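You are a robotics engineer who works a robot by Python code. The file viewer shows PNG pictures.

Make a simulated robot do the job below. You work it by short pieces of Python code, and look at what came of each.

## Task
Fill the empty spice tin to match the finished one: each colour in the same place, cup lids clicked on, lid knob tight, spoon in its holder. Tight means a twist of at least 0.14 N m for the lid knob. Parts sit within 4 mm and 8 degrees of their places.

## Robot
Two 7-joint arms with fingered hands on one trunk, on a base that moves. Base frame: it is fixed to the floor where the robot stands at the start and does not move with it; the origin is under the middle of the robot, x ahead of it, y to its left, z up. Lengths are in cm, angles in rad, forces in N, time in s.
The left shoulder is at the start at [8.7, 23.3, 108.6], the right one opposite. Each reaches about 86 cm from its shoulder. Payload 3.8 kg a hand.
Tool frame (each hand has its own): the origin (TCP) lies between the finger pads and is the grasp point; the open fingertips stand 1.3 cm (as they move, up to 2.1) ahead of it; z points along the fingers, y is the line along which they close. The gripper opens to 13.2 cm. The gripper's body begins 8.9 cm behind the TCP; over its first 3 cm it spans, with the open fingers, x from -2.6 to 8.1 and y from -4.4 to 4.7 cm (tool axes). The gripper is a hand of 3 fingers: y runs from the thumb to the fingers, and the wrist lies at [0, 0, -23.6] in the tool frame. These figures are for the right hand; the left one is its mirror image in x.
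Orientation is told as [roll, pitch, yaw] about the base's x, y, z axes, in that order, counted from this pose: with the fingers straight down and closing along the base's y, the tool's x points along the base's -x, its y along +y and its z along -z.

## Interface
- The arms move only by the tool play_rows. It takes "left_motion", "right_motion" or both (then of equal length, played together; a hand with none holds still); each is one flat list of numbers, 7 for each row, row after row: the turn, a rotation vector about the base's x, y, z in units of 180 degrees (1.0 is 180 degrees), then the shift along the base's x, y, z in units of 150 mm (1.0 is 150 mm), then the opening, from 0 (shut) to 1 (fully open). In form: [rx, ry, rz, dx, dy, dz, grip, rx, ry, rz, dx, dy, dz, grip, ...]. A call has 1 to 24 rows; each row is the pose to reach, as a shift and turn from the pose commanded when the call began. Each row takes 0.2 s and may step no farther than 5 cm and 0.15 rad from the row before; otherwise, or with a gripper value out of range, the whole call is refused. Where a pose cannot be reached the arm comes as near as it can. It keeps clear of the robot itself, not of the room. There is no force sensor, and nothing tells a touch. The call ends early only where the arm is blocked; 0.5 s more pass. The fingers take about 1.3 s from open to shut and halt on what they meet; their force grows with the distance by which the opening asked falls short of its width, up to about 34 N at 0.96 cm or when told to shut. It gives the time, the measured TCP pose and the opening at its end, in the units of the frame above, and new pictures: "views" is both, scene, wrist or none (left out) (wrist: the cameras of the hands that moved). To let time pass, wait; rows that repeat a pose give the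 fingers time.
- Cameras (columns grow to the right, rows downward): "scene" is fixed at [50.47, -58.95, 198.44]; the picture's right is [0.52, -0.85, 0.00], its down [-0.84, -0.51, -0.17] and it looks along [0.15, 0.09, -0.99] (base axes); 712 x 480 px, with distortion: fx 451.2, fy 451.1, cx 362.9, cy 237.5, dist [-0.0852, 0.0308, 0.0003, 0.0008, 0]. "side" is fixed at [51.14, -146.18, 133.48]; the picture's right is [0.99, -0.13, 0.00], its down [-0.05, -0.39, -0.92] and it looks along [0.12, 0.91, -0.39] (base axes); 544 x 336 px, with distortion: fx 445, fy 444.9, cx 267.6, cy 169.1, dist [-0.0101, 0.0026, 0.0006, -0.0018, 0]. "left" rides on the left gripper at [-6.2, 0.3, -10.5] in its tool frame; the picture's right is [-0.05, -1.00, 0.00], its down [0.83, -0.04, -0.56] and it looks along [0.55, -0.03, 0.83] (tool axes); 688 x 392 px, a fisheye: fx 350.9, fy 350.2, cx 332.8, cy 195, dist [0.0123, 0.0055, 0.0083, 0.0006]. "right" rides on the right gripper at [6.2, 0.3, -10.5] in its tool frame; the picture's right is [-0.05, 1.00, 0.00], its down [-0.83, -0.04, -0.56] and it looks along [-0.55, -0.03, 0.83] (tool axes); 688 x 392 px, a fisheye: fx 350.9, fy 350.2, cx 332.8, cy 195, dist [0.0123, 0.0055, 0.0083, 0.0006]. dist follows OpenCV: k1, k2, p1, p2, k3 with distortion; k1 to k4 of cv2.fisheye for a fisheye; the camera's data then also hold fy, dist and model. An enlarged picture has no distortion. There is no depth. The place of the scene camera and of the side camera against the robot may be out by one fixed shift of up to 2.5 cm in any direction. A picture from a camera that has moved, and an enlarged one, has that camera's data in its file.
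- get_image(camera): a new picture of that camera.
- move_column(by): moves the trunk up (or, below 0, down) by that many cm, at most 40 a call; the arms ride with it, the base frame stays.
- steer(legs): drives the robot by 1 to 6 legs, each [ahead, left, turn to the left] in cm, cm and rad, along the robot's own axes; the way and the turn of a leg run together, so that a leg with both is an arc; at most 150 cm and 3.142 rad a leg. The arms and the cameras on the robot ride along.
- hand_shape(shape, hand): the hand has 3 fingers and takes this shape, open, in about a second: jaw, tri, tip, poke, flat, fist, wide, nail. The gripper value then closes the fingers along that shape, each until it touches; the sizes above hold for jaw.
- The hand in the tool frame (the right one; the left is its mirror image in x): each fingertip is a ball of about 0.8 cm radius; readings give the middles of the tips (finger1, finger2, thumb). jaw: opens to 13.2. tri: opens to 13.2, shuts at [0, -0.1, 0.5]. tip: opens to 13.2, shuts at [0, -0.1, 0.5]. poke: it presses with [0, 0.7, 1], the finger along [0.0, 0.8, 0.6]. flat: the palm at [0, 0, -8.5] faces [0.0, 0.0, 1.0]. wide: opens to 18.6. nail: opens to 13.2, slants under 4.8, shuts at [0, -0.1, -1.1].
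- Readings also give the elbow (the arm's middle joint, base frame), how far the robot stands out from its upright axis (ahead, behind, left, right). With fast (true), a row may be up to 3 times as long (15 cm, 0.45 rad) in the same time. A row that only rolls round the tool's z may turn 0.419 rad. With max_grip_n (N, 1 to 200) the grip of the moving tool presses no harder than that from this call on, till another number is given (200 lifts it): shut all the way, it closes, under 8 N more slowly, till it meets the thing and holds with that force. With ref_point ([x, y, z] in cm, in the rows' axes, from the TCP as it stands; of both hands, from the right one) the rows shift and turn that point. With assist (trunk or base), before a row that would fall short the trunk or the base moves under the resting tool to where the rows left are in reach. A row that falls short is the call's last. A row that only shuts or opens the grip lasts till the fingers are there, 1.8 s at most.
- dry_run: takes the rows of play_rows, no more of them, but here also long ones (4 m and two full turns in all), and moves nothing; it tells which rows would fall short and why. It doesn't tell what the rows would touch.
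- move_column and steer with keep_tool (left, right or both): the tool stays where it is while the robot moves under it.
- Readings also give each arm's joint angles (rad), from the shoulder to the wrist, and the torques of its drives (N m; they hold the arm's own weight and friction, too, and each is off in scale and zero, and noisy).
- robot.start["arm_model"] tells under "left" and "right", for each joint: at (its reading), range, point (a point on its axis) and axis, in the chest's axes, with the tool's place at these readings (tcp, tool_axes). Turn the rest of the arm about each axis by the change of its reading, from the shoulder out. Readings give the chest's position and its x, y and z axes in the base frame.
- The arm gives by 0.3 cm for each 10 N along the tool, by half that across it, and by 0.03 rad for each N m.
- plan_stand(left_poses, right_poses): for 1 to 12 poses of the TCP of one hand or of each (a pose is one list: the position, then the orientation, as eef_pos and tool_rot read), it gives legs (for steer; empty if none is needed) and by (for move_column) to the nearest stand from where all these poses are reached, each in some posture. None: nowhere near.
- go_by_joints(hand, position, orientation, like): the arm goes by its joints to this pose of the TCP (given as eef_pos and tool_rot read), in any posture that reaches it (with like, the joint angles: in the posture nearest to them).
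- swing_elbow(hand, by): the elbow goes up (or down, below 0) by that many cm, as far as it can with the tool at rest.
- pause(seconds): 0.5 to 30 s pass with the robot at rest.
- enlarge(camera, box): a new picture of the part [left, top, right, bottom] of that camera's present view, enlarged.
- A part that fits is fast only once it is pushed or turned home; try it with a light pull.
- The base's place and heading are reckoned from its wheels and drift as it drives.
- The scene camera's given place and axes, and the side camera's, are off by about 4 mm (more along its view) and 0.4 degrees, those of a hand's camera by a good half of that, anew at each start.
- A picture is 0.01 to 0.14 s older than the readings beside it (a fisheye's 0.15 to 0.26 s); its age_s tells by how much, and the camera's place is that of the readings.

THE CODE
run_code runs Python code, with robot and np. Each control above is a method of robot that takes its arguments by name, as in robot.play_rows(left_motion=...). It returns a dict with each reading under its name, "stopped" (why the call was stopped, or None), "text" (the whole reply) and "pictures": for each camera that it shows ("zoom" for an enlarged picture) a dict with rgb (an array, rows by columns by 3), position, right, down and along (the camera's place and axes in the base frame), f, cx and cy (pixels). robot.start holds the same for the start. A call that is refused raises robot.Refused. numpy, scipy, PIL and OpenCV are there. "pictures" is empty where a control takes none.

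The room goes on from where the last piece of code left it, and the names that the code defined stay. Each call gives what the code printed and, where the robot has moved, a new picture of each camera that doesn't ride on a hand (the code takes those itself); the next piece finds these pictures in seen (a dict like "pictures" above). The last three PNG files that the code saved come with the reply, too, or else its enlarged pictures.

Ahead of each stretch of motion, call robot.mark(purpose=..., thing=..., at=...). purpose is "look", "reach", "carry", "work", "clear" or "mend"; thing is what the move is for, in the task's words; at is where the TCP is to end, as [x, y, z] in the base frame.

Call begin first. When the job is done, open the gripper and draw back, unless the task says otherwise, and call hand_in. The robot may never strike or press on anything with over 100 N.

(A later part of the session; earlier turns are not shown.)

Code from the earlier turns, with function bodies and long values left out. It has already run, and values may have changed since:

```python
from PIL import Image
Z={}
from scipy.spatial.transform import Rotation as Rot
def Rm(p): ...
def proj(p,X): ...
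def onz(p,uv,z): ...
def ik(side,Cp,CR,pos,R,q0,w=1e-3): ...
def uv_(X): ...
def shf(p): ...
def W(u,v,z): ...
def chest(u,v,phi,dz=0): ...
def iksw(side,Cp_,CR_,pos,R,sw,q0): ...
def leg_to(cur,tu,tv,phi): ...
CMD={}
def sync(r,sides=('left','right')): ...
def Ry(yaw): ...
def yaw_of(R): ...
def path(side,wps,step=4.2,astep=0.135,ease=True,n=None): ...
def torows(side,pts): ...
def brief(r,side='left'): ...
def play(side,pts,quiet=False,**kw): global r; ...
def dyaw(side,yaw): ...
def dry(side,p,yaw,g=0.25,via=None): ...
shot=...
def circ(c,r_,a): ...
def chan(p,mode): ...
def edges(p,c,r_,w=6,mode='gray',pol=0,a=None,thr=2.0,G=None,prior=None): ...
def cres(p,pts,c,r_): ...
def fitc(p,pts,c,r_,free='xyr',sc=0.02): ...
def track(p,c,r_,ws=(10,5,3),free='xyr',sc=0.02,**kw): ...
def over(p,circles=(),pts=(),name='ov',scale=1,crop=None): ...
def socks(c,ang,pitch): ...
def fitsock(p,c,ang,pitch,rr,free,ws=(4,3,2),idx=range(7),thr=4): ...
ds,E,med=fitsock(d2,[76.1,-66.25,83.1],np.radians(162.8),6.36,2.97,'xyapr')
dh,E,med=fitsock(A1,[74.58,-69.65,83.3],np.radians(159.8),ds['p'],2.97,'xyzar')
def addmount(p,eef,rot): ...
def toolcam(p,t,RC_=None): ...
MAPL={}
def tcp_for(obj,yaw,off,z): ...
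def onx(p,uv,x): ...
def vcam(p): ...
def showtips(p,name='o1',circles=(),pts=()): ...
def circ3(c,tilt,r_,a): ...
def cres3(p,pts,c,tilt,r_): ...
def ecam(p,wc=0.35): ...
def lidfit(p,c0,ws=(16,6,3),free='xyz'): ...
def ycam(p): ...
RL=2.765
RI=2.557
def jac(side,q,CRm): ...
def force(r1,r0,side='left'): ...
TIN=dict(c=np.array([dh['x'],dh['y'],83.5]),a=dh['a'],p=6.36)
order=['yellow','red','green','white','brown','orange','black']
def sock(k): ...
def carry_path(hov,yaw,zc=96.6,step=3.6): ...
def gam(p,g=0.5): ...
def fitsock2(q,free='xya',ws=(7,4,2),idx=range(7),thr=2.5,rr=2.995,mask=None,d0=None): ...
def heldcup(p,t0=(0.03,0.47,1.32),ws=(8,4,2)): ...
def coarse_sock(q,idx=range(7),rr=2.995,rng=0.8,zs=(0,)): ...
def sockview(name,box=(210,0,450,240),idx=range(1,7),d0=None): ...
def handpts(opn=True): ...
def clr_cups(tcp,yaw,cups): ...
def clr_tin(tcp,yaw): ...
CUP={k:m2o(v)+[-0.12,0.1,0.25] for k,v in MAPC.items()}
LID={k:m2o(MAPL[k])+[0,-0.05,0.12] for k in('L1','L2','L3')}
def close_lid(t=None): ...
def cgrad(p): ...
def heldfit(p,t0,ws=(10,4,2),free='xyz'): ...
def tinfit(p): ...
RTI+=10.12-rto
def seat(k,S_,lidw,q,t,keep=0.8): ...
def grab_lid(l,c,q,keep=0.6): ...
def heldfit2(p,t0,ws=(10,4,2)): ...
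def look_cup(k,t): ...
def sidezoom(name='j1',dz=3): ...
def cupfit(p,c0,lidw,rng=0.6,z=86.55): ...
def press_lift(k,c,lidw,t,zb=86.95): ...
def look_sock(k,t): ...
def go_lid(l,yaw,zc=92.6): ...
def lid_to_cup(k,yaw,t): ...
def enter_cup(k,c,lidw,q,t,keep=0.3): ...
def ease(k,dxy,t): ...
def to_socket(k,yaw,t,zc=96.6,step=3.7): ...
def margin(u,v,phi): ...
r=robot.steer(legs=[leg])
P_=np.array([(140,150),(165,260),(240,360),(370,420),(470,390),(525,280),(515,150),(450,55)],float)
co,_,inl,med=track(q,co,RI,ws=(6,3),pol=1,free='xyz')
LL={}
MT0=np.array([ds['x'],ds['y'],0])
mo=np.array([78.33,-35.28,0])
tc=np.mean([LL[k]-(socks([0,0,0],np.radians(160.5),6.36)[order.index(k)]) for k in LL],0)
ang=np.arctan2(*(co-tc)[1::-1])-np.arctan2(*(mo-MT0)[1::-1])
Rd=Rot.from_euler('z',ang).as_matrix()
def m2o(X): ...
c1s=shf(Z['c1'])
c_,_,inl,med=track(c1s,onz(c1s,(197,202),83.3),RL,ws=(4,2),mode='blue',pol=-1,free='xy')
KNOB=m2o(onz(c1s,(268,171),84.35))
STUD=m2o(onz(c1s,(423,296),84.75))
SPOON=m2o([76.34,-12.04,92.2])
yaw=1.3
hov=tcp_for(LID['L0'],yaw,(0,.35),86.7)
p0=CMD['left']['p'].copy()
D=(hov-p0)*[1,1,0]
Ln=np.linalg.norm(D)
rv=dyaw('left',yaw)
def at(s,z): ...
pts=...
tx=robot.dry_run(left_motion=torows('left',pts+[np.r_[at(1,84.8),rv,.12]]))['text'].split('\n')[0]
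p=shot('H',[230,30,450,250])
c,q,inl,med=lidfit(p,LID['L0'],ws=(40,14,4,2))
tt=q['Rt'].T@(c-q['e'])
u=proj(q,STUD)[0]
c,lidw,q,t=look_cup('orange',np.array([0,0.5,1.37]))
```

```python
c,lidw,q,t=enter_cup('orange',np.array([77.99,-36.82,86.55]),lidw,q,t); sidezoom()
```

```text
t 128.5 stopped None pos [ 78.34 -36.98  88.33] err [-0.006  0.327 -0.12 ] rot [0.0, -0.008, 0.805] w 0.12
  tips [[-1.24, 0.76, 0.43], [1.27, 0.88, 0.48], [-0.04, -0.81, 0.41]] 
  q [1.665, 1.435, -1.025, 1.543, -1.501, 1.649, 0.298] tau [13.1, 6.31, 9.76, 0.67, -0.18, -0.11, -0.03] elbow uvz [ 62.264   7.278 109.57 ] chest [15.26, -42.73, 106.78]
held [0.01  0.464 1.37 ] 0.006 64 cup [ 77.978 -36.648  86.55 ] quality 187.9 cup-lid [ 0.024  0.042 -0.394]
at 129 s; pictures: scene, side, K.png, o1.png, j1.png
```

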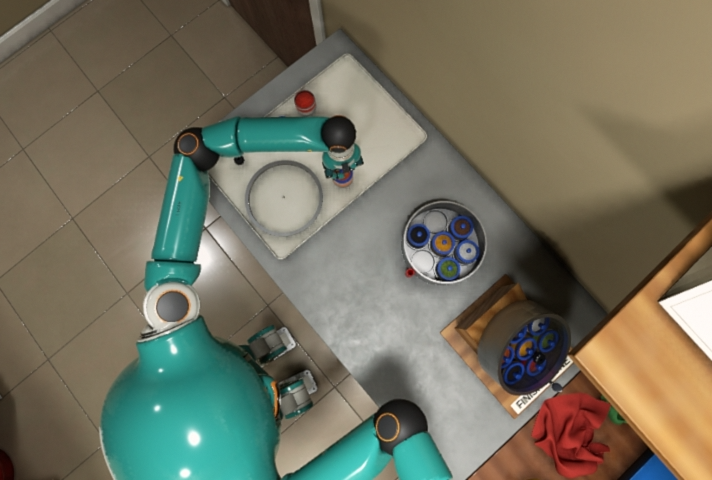

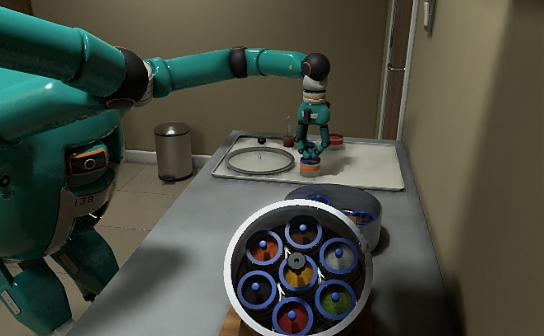

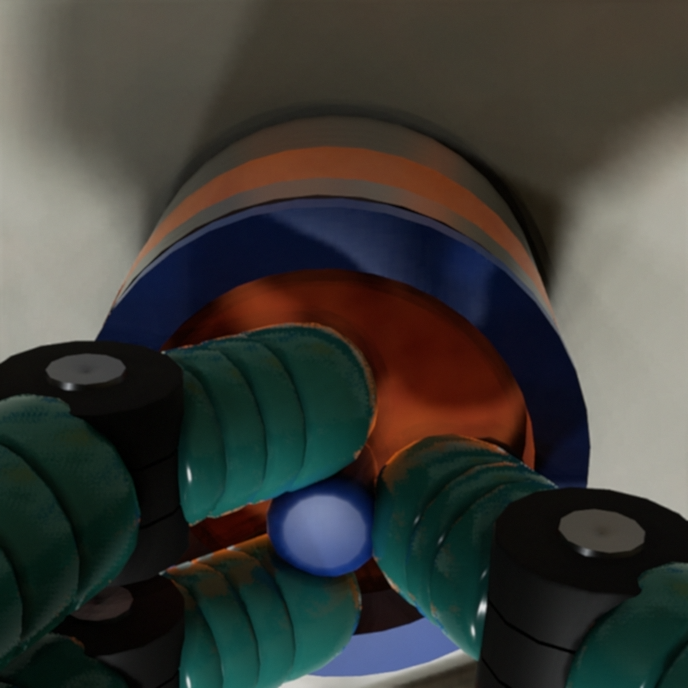

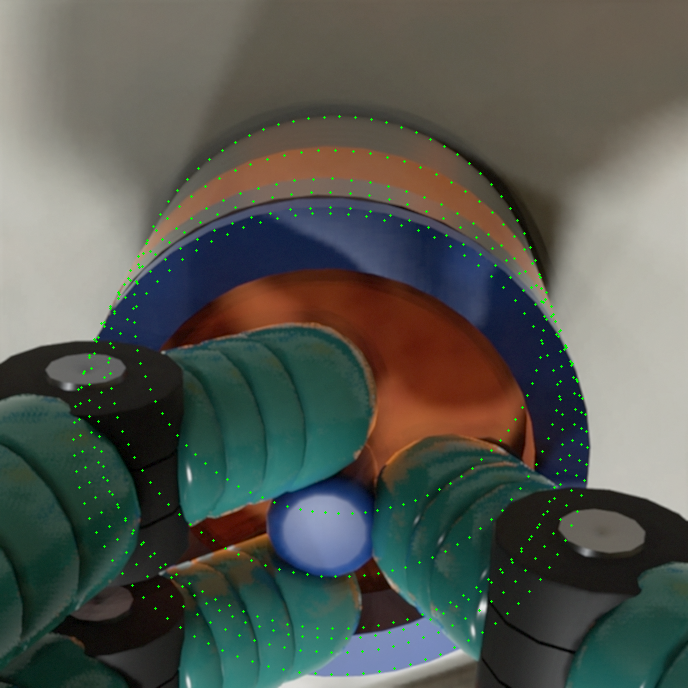

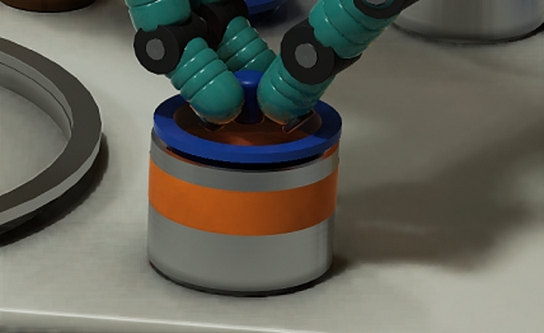

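```python
t=press_lift('orange',c,lidw,t)
for k,(p_,y_) in dict(a=(tcp_for(sock('orange'),.75,t[:2],95.8),.75),b=(tcp_for(sock('orange'),.75,t[:2],93),.75),c=(tcp_for(sock('orange'),.75,t[:2],88),.75)).items(): print(k,dry('left',p_,y_,g=0))
```

```text
t 130.8 stopped None pos [ 78.25 -37.14  89.32] err [-0.108  0.146  0.02 ] rot [0.0, -0.008, 0.805] w 0.17
  tips [[-1.24, 0.76, 0.43], [1.27, 0.88, 0.48], [0.03, -0.86, 0.29]] 
  q [1.679, 1.435, -1.012, 1.539, -1.497, 1.672, 0.3] tau [13.99, 4.43, 9.88, 0.68, -0.23, 0.07, -0.04] elbow uvz [ 62.058   7.137 109.81 ] chest [15.27, -42.73, 106.78]
held [0.01  0.472 1.37 ] 0.006 66
a left hand would fall short: row 4 (row 4: the arm is stretched; short by 1.3 cm and 0.0 rad; no clear posture reaches the last pose from here; it does with the base 10.0 cm ahead and 0.0 to the left; it does with the tool turned by [-0.192, -0.175, 0.0] rad about the base axes; with assist the robot looks for a place from which the rows are in reach)
b left hand would fall short: row 4 (row 4: the arm is stretched; short by 0.7 cm and 0.0 rad; no clear posture reaches the last pose from here; it does with the base 10.0 cm ahead and 0.0 to the left; it does with the tool turned by [-0.192, -0.175, 0.0] rad about the base axes; with assist the robot looks for a place from which the rows are in reach)
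c every row is in reach
at 131 s; pictures: scene, side, P.png, j1.png
```

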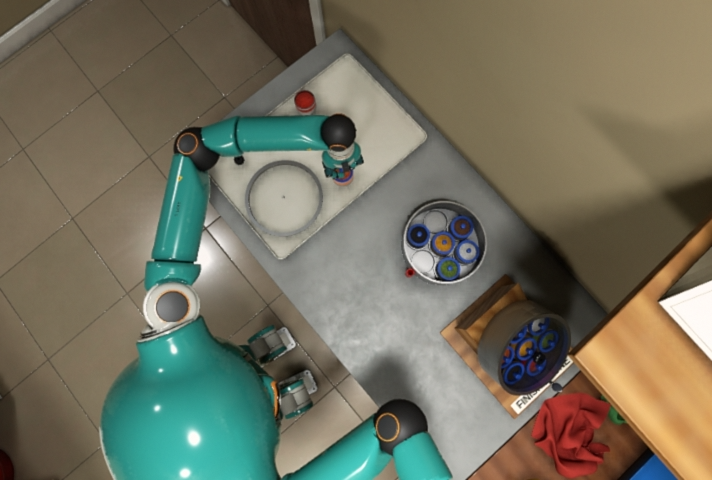

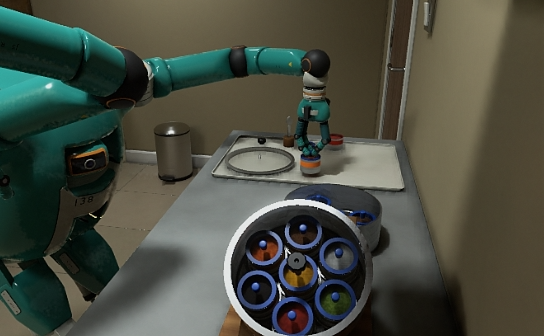

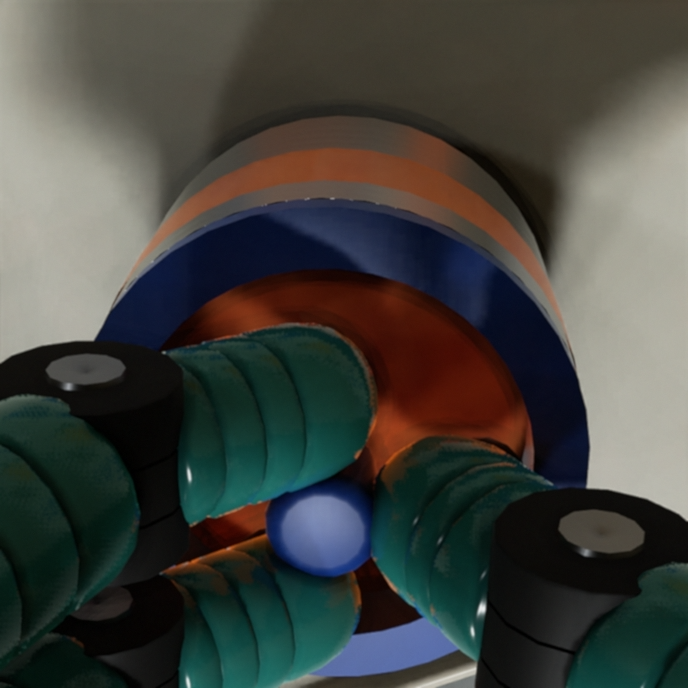

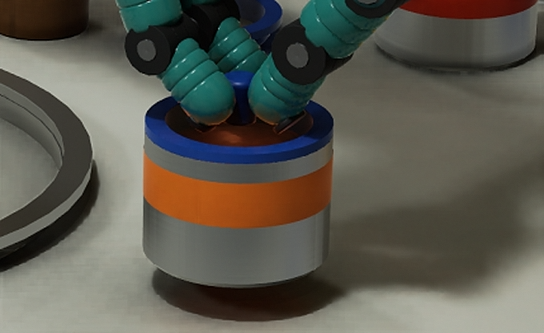

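```python
p0=CMD['left']['p'].copy(); hov=tcp_for(sock('orange'),.8,t[:2],88.25)
robot.mark(purpose='carry',thing='orange cup',at=hov.tolist())
mid=np.array([78.6,-49.5,96.6])
play('left',path('left',[(p0+[0,-.3,2.8],None,None),(np.array([78.45,-42.5,95.2]),None,None),(mid,None,None)],step=3.6))
e0=np.array(r['left_eef_pos'])-CMD['left']['p']; y0=r['left_tool_rot'][2]-yaw_of(CMD['left']['R']); rb=r
r=robot.steer(legs=[[0.8,0.15,-0.087]]); print(r['text'])
dyw=r['left_tool_rot'][2]-rb['left_tool_rot'][2]
CMD['left']['p']=np.array(r['left_eef_pos'])-Rot.from_euler('z',dyw).as_matrix()@e0; CMD['left']['R']=Ry(r['left_tool_rot'][2]-y0); sync(r,('right',))
p=shot('S0'); c_,q,inl=tinfit(p); print('tin',c_,len(inl)); over(gam(q),[(c_,10.12),(c_,RTI)],[inl],'o2',1.5);
```

```text
t 132.4 stopped None pos [ 78.27 -49.53  96.69] err [-0.33 -0.03  0.09] rot [0.002, -0.004, 0.804] w 0.15
  tips [[-1.24, 0.76, 0.43], [1.27, 0.88, 0.48], [0.03, -0.86, 0.29]] 
  q [1.958, 1.082, -1.066, 1.208, -1.55, 1.845, 0.363] tau [17.84, 2.27, 9.4, 1.66, -0.27, -0.17, 0.07] elbow uvz [ 68.062  -3.917 112.43 ] chest [15.13, -42.74, 107.2]
time_s: 133.6
left_eef_pos: [78.19, -55.39, 96.62]
left_tool_rot: [0.003, -0.005, 0.72]
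left_gripper_width: 0.15
left_shape: tip
left_fingertips: [[-1.24, 0.76, 0.43], [1.27, 0.88, 0.48], [0.03, -0.86, 0.29]]
left_joint angles: [1.958, 1.082, -1.065, 1.208, -1.55, 1.843, 0.363]
left_joint torques: [17.62, 3.35, 9.2, 1.45, -0.09, -0.08, 0.11]
left_elbow: [65.41, -29.8, 112.25]
right_eef_pos: [14.1, -95.36, 106.4]
right_tool_rot: [0.0, 0.0, -0.631]
right_gripper_width: 13.18
right_shape: jaw
right_fingertips: [[1.19, 7.35, 0.57], [-1.17, 7.43, 0.52], [-0.03, -7.43, 0.37]]
right_joint angles: [2.354, 0.202, 1.321, 2.016, 1.073, 1.929, -0.295]
right_joint torques: [11.26, 2.87, -5.15, -2.33, 0.09, 0.15, 0.01]
right_elbow: [34.42, -76.78, 118.66]
trunk travel left (down, up): [-37.3, 10.8]
robot x, y, heading: [12.45, -41.07, -0.628]
stands out: [67.3, 28.0, 47.3, 51.6]
chest position: [15.68, -43.41, 107.39]
chest axes: [[0.72, -0.5256, -0.4532], [0.5896, 0.8077, 0.0001], [0.3659, -0.2673, 0.8914]]
tin [ 75.028 -68.18   89.41 ] 86
at 134 s; pictures: scene, side, S0.png, o2.png
```

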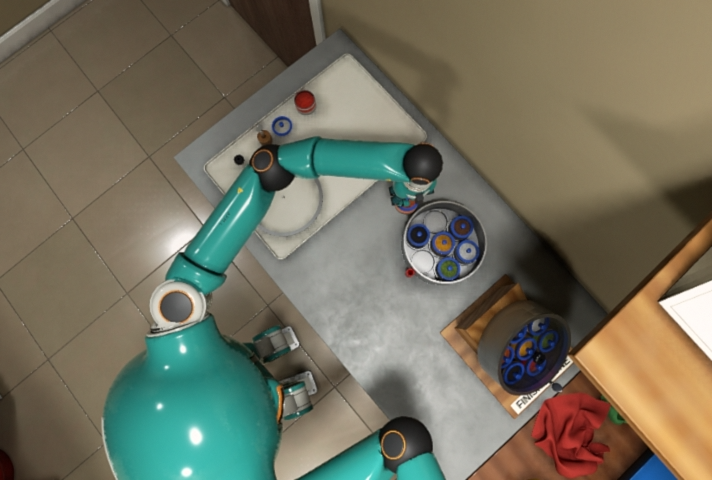

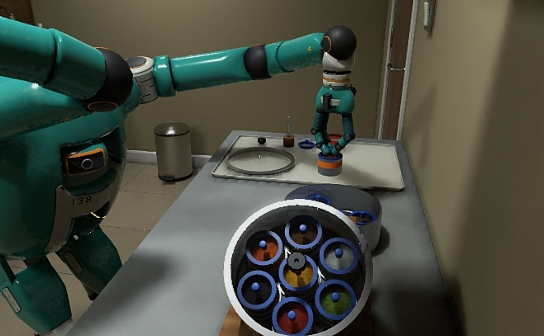

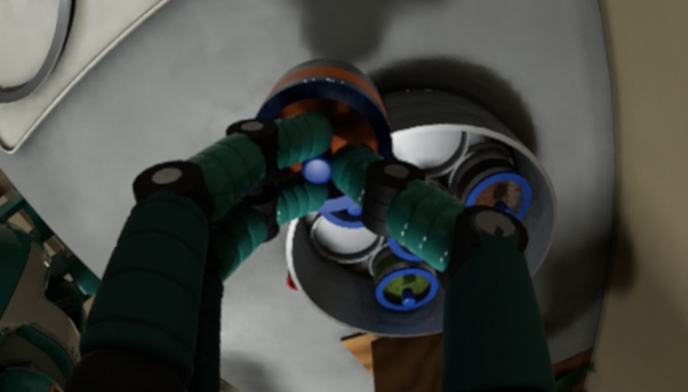

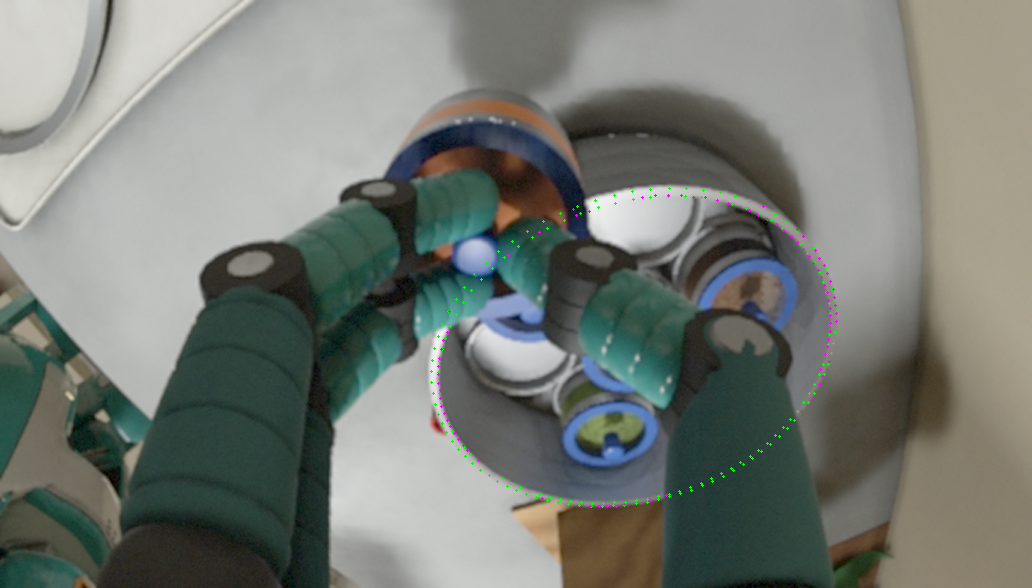

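```python
ang=np.radians(-1.15); Rd=Rot.from_euler('z',ang).as_matrix(); dh['x'],dh['y']=c_[:2]; TIN['c'][:2]=c_[:2]; TIN['a']=np.radians(162.35)+ang
yaw=0.8; hov=tcp_for(sock('orange'),yaw,t[:2],90.0); rv=dyaw('left',yaw); p0=CMD['left']['p'].copy()
def up(z): x=hov.copy(); x[2]=z; return x
pts=path('left',[(up(96.2),rv,None)],step=3.0)+[np.r_[up(z),rv,0] for z in (95.2,93.2,91.4,90.3,90.0)]
tx=robot.dry_run(left_motion=torows('left',pts))['text'].split('\n')[0]; print(len(pts),tx); assert 'every row' in tx
robot.mark(purpose='carry',thing='orange cup',at=up(88.25).tolist()); play('left',pts); res=look_sock('orange',t)
```

```text
9 every row is in reach
t 135.7 stopped None pos [ 79.8  -64.45  90.01] err [-0.359 -0.137  0.01 ] rot [-0.002, -0.003, 0.801] w 0.12
  tips [[-1.24, 0.76, 0.43], [1.27, 0.88, 0.48], [0.03, -0.86, 0.29]] 
  q [1.981, 0.75, -1.143, 0.759, -1.655, 1.71, 0.302] tau [20.53, 4.08, 7.94, 1.66, -0.16, -0.22, -0.05] elbow uvz [ 72.5   -18.038 110.13 ] chest [15.67, -43.4, 107.39]
tin by rim [ 74.914 -68.144  89.417] 75
held [0.008 0.466 1.37 ] 68 sock-lid [ 0.192  0.135 -5.006]
at 136 s; pictures: scene, side, S1.png, o2.png, o1.png
```

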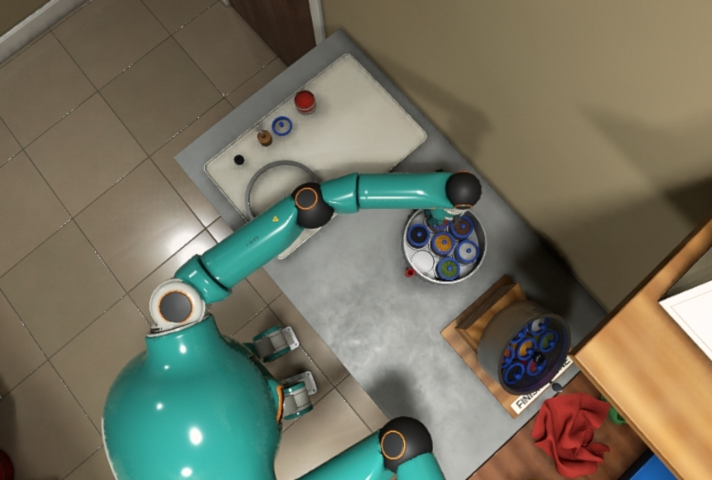

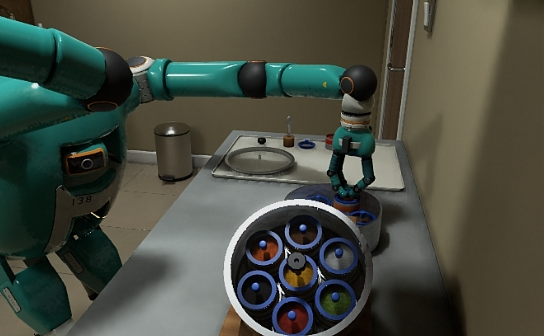

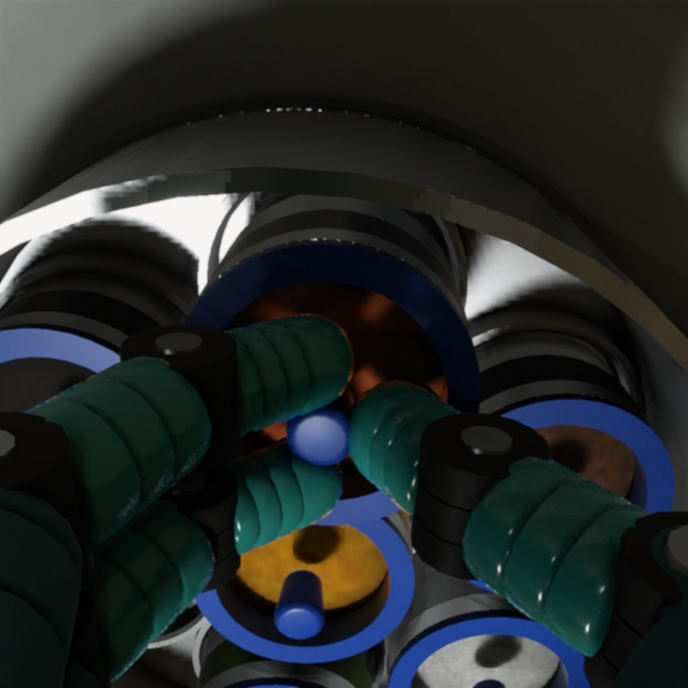

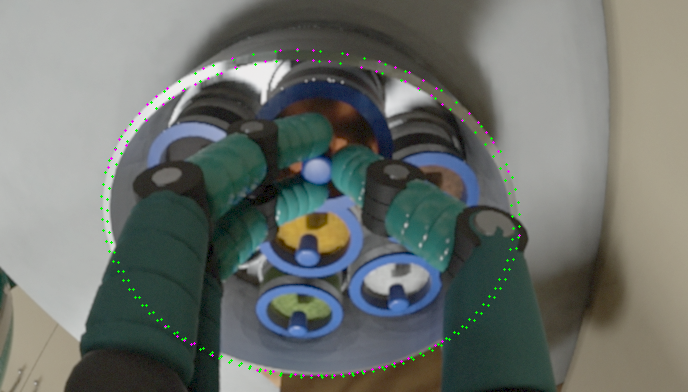

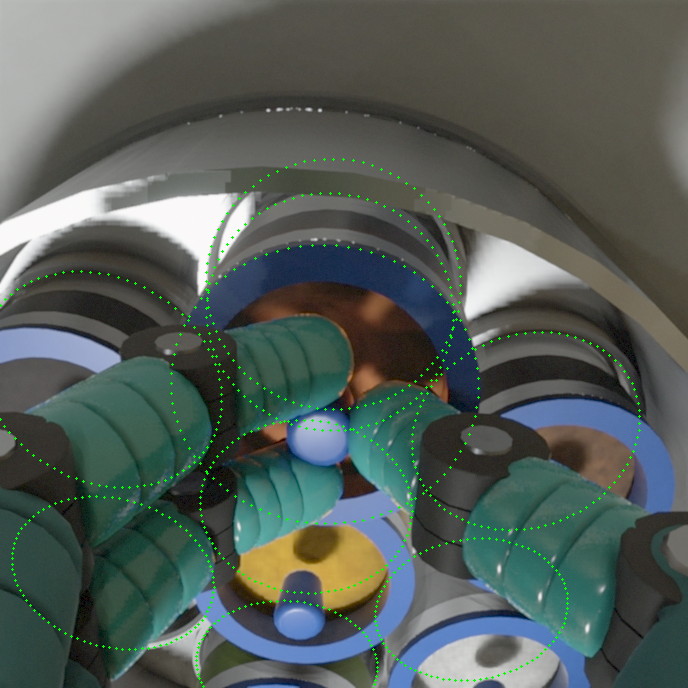

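```python
S_,lidw,q1,t=res
ok=seat('orange',S_,lidw,q1,t,keep=0.9)
```

```text
t 136.9 stopped None pos [ 79.99 -64.23  88.28] err [-0.329 -0.042  0.43 ] rot [-0.003, -0.003, 0.802] w 0.14
  tips [[-1.24, 0.76, 0.43], [1.23, 0.85, 0.45], [0.03, -0.86, 0.29]] 
  q [1.948, 0.754, -1.145, 0.778, -1.66, 1.677, 0.309] tau [15.79, 1.43, 6.29, 2.35, 0.45, 0.01, 0.1] elbow uvz [ 72.324 -17.538 108.83 ] chest [15.65, -43.38, 107.41]
F [2.738 0.413 8.148]
t 138.0 stopped None pos [ 79.81 -64.25  88.28] err [-0.509 -0.062  0.01 ] rot [-0.002, -0.002, 0.801] w 1.7
  tips [[-1.24, 1.59, 0.5], [1.21, 1.66, 0.58], [0.1, -1.63, 0.39]] 
  q [1.95, 0.752, -1.145, 0.777, -1.658, 1.681, 0.309] tau [19.31, 3.89, 7.34, 1.82, -0.14, -0.18, -0.03] elbow uvz [ 72.478 -17.971 108.71 ] chest [15.66, -43.38, 107.4]
tin [ 74.957 -68.102  89.457] lid [-0.142  0.392  1.236] lid-sock [-0.035  0.015  3.394]
at 138 s; pictures: scene, side, S0.png, S1.png, o1.png
```

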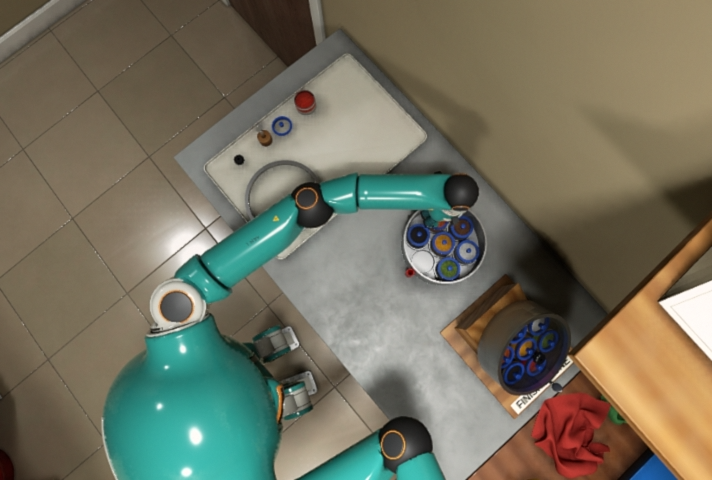

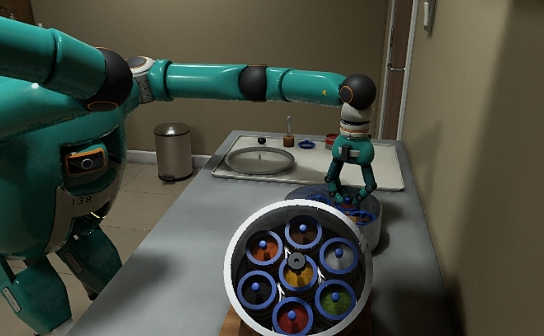

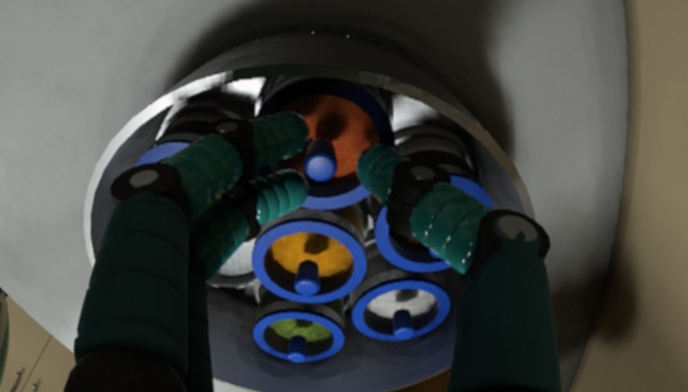

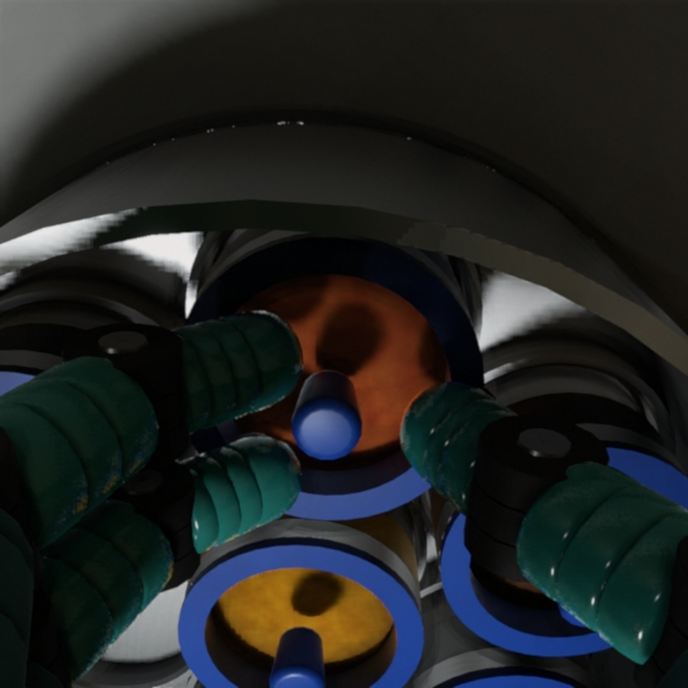

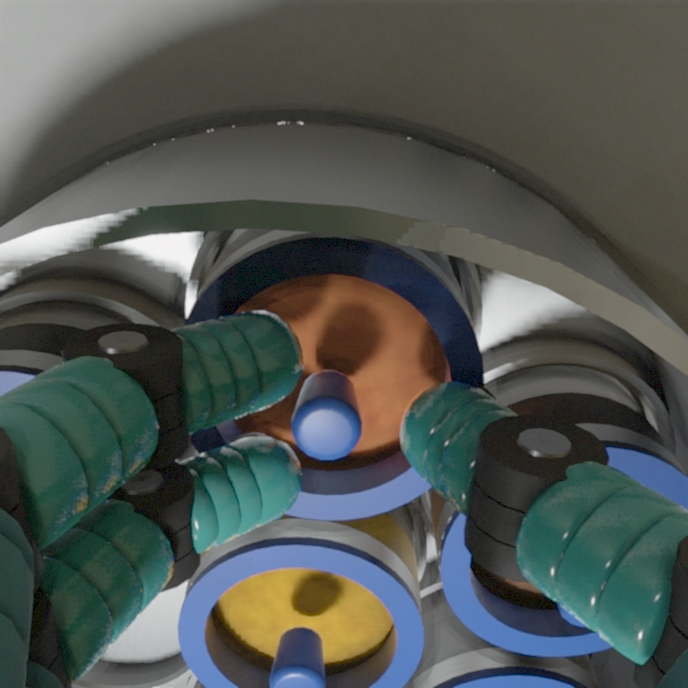

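```python
CMD['left']['p']+=[-0.25,-0.1,0]
TIN['c'][:2]=[74.95,-68.13]; dh['x'],dh['y']=74.98,-68.13
LID['L1']=m2o(MAPL['L1'])+[0.15,0.05,.12]; CUP['red']=m2o([90.55,-15.82,86.55])+[.2,.05,0]; print(LID['L1'])
t=None
c,q=go_lid('L1',-0.34)
tt=q['Rt'].T@(c-q['e']); shot('N4')
if np.hypot(tt[0],tt[1]-.33)<0.7 and abs(c[2]-83.4)<.3: t=grab_lid('L1',c,q)
```

```text
[ 82.173 -15.307  83.42 ]
16 rows every row is in reach
t 141.6 stopped None pos [ 81.88 -15.32  87.23] err [-0.177  0.317  0.53 ] rot [0.0, -0.005, -0.334] w 1.74
  tips [[-1.24, 1.59, 0.5], [1.21, 1.66, 0.58], [0.1, -1.63, 0.39]] 
  q [1.293, 1.993, -1.134, 1.471, -1.18, 1.319, -1.431] tau [5.38, 8.95, 9.01, -1.09, -0.24, -0.23, 0.06] elbow uvz [ 53.008  12.939 116.84 ] chest [15.68, -43.4, 107.39]
lid [ 82.236 -15.24   83.212] 0.004 96 tool [-0.241  0.219  3.983]
t 142.9 stopped None pos [ 82.05 -15.65  84.71] err [-0.159  0.069  0.434] rot [0.0, -0.007, -0.333] w 1.76
  tips [[-1.24, 1.59, 0.5], [1.21, 1.66, 0.58], [0.1, -1.63, 0.39]] 
  q [1.262, 1.963, -1.155, 1.471, -1.185, 1.258, -1.424] tau [5.69, 9.07, 7.75, -0.06, -0.09, -0.43, -0.02] elbow uvz [ 53.906  12.962 116.24 ] chest [15.76, -43.25, 107.17]
lid tool [0.014 0.416 1.269] 0.003 80
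t 143.6 stopped None pos [ 82.09 -15.7   84.75] err [-0.119  0.019  0.474] rot [-0.002, -0.009, -0.333] w 0.54
  tips [[-1.2, 0.94, 0.51], [1.18, 1.21, 0.47], [-0.02, -1.15, 0.36]] 
  q [1.262, 1.963, -1.155, 1.47, -1.185, 1.258, -1.424] tau [4.39, 8.22, 7.4, -0.99, -0.16, -0.07, 0.04] elbow uvz [ 53.906  12.962 116.24 ] chest [15.77, -43.26, 107.17]
held [0.091 0.501 1.277] 0.005 79
at 144 s; pictures: scene, side, N4.png, H2.png, H3.png
```

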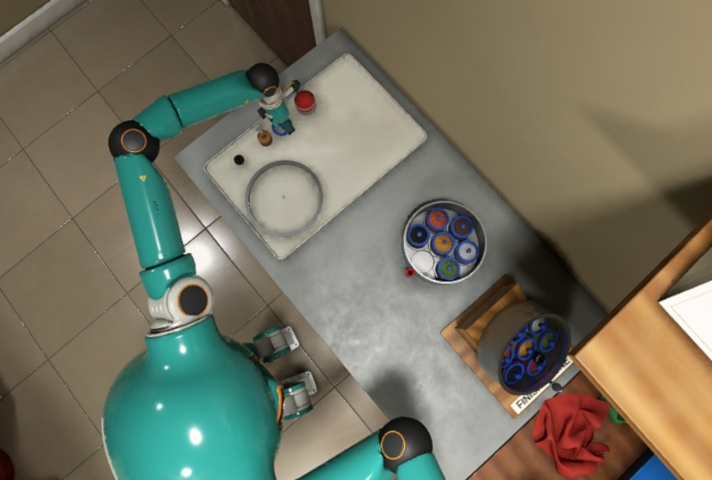

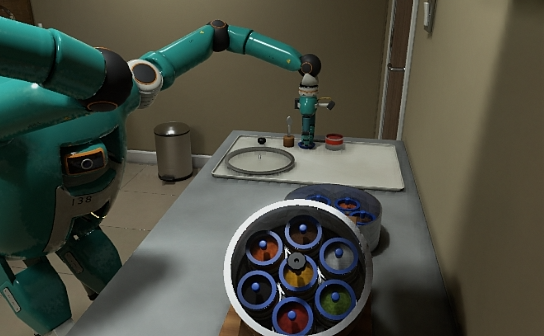

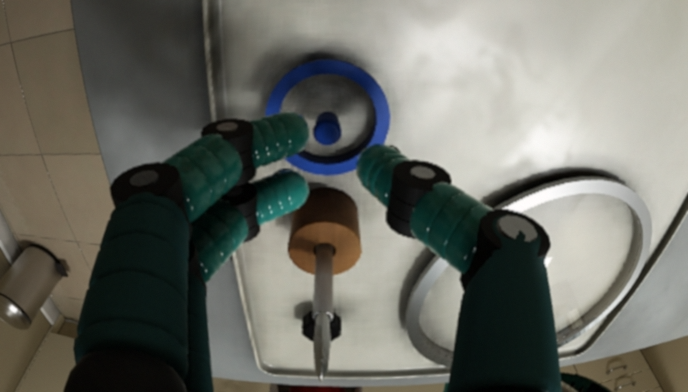

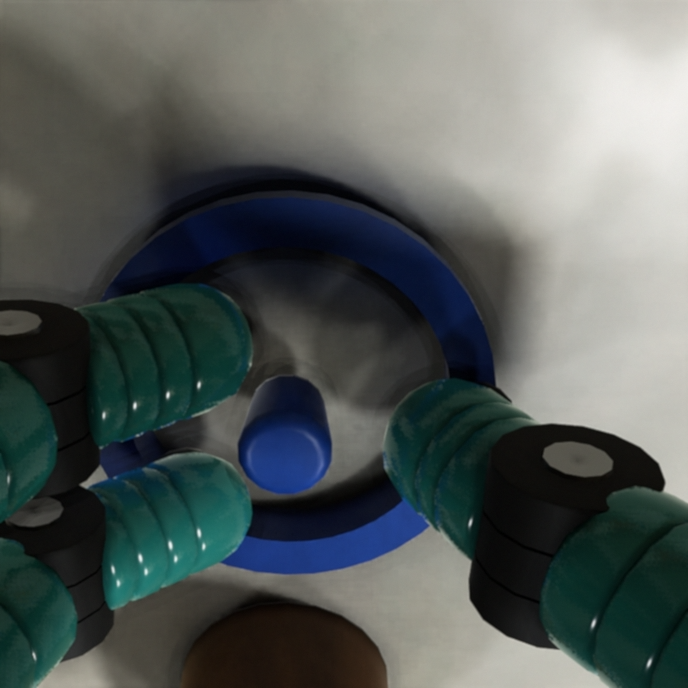

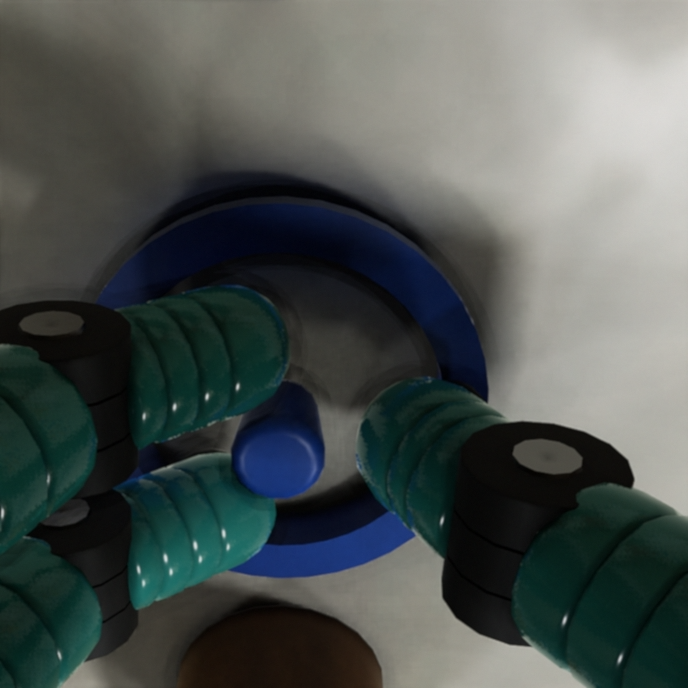

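```python
p0=CMD['left']['p']+[0,0,0.32]
play('left',[np.r_[p0,0,0,0,0.0]]*3)
p=shot('H3',[230,30,450,250]); t,med,n=heldfit(p,(0,.45,1.4),ws=(14,5,2)); print('held',t,round(med,3),n)
q=ecam(shot('N5',[290,180,360,392])); 
```

```text
t 144.7 stopped None pos [ 82.08 -15.61  84.83] err [-0.129  0.109  0.234] rot [-0.002, -0.007, -0.335] w 0.09
  tips [[-1.16, 0.5, 0.5], [1.18, 1.21, 0.47], [0.01, -0.78, 0.28]] 
  q [1.262, 1.965, -1.152, 1.47, -1.185, 1.264, -1.426] tau [6.81, 10.04, 9.17, -0.99, -0.17, 0.0, 0.06] elbow uvz [ 53.906  12.962 116.24 ] chest [15.73, -43.34, 107.25]
held [0.117 0.557 1.321] 0.006 76
at 145 s; pictures: scene, side, H3.png, N5.png
```

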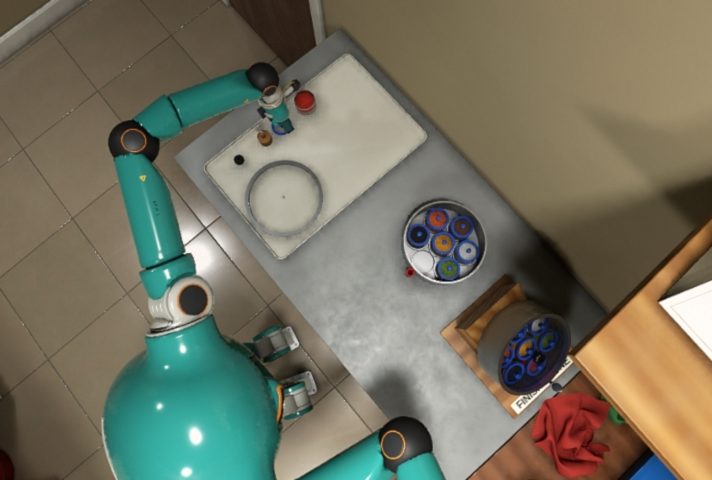

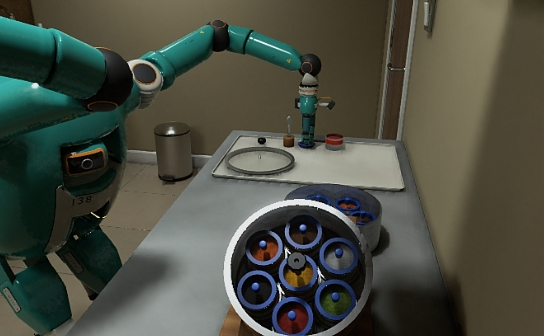

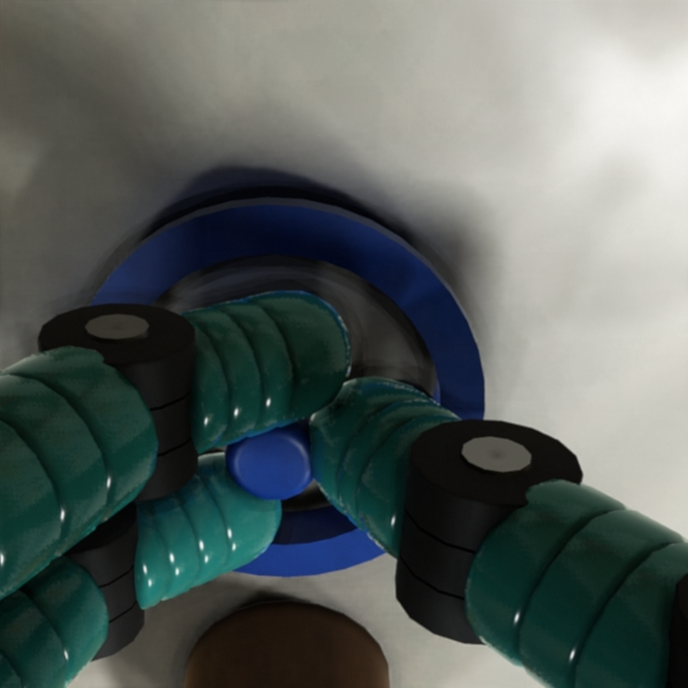

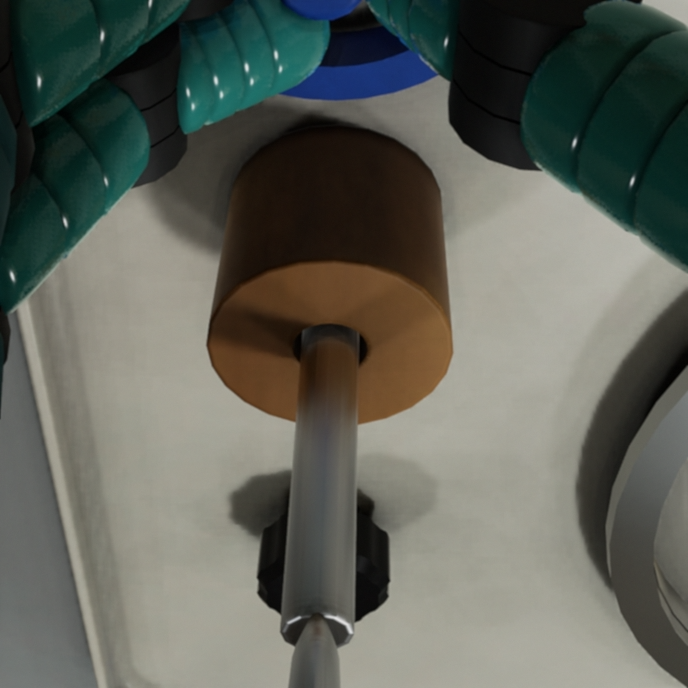

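```python
lid_to_cup('red',-0.36,t); c,lidw,q,t=look_cup('red',t); sidezoom()
```

```text
7 rows every row is in reach
t 146.6 stopped None pos [ 90.56 -17.99  90.3 ] err [-0.138  0.174  0.3  ] rot [0.0, -0.003, -0.352] w 0.17
  tips [[-1.22, 0.54, 0.43], [1.18, 1.21, 0.47], [0.01, -0.78, 0.28]] 
  q [1.567, 1.642, -1.089, 0.92, -1.415, 1.62, -1.602] tau [10.69, 8.11, 8.48, 0.06, -0.19, -0.27, 0.09] elbow uvz [ 61.893   8.335 112.06 ] chest [15.72, -43.34, 107.26]
held [0.125 0.541 1.37 ] 0.006 72 cup [ 90.632 -17.719  86.55 ] quality 324.46 cup-lid [-0.014 -0.261 -2.361]
at 147 s; pictures: scene, side, K.png, o1.png, j1.png
```

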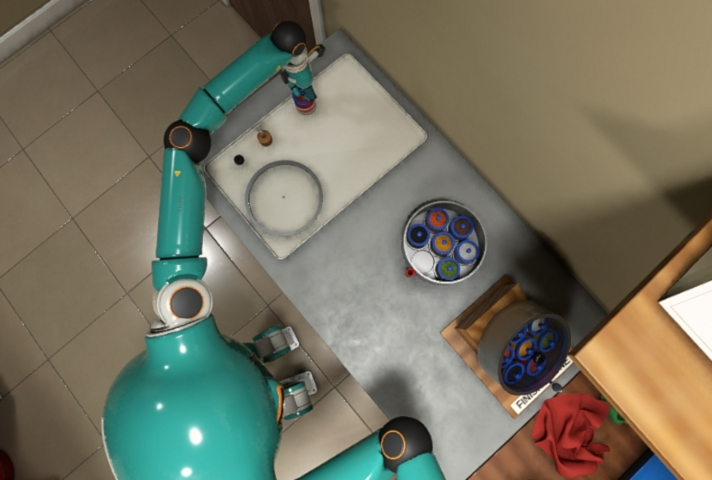

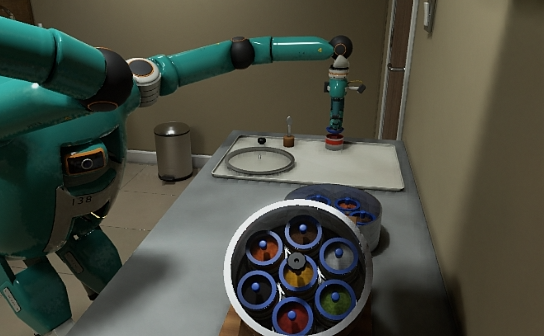

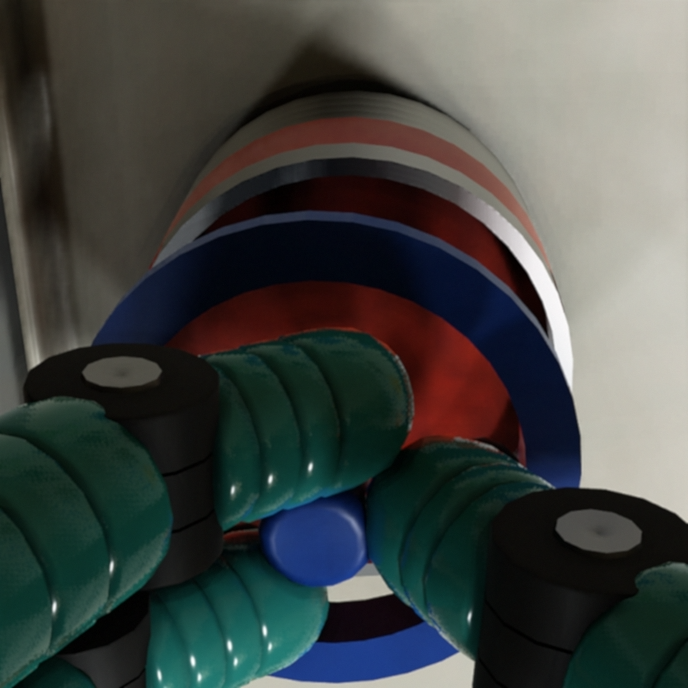

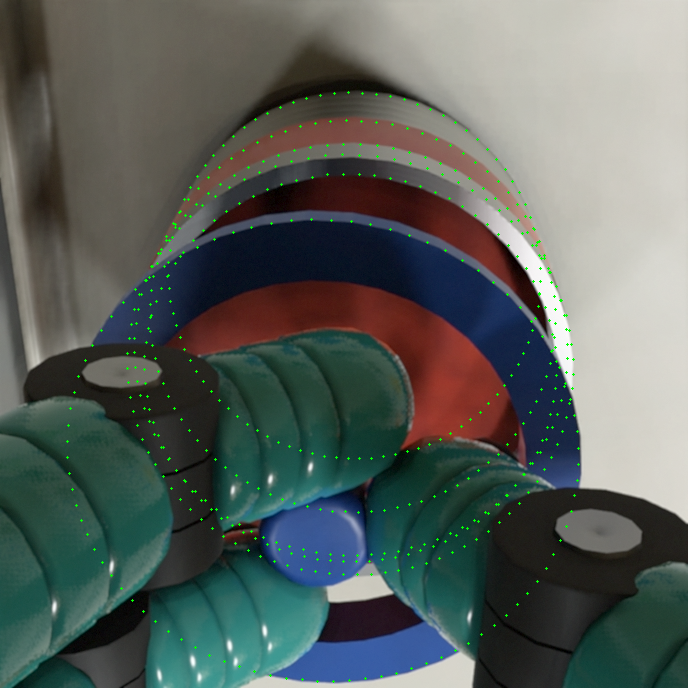

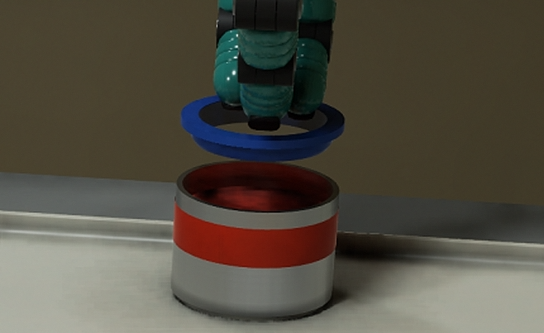

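```python
CMD['left']['p']+=[-0.1,0.03,0.2]
c,lidw,q,t=enter_cup('red',c+[-0.06,0.02,0],lidw,q,t,keep=0.5); sidezoom()
```

```text
t 147.6 stopped None pos [ 90.44 -18.46  88.61] err [-0.075 -0.103  0.16 ] rot [0.0, -0.003, -0.352] w 0.17
  tips [[-1.22, 0.54, 0.43], [1.18, 1.21, 0.47], [0.01, -0.78, 0.28]] 
  q [1.527, 1.639, -1.093, 0.946, -1.396, 1.574, -1.585] tau [11.09, 7.84, 8.18, 0.56, -0.03, -0.11, 0.04] elbow uvz [ 61.96    8.642 111.66 ] chest [15.72, -43.34, 107.26]
held [0.134 0.55  1.37 ] 0.008 70 cup [ 90.64  -17.767  86.55 ] quality 200.3 cup-lid [ 0.107  0.118 -0.665]
at 148 s; pictures: scene, side, K.png, o1.png, j1.png
```

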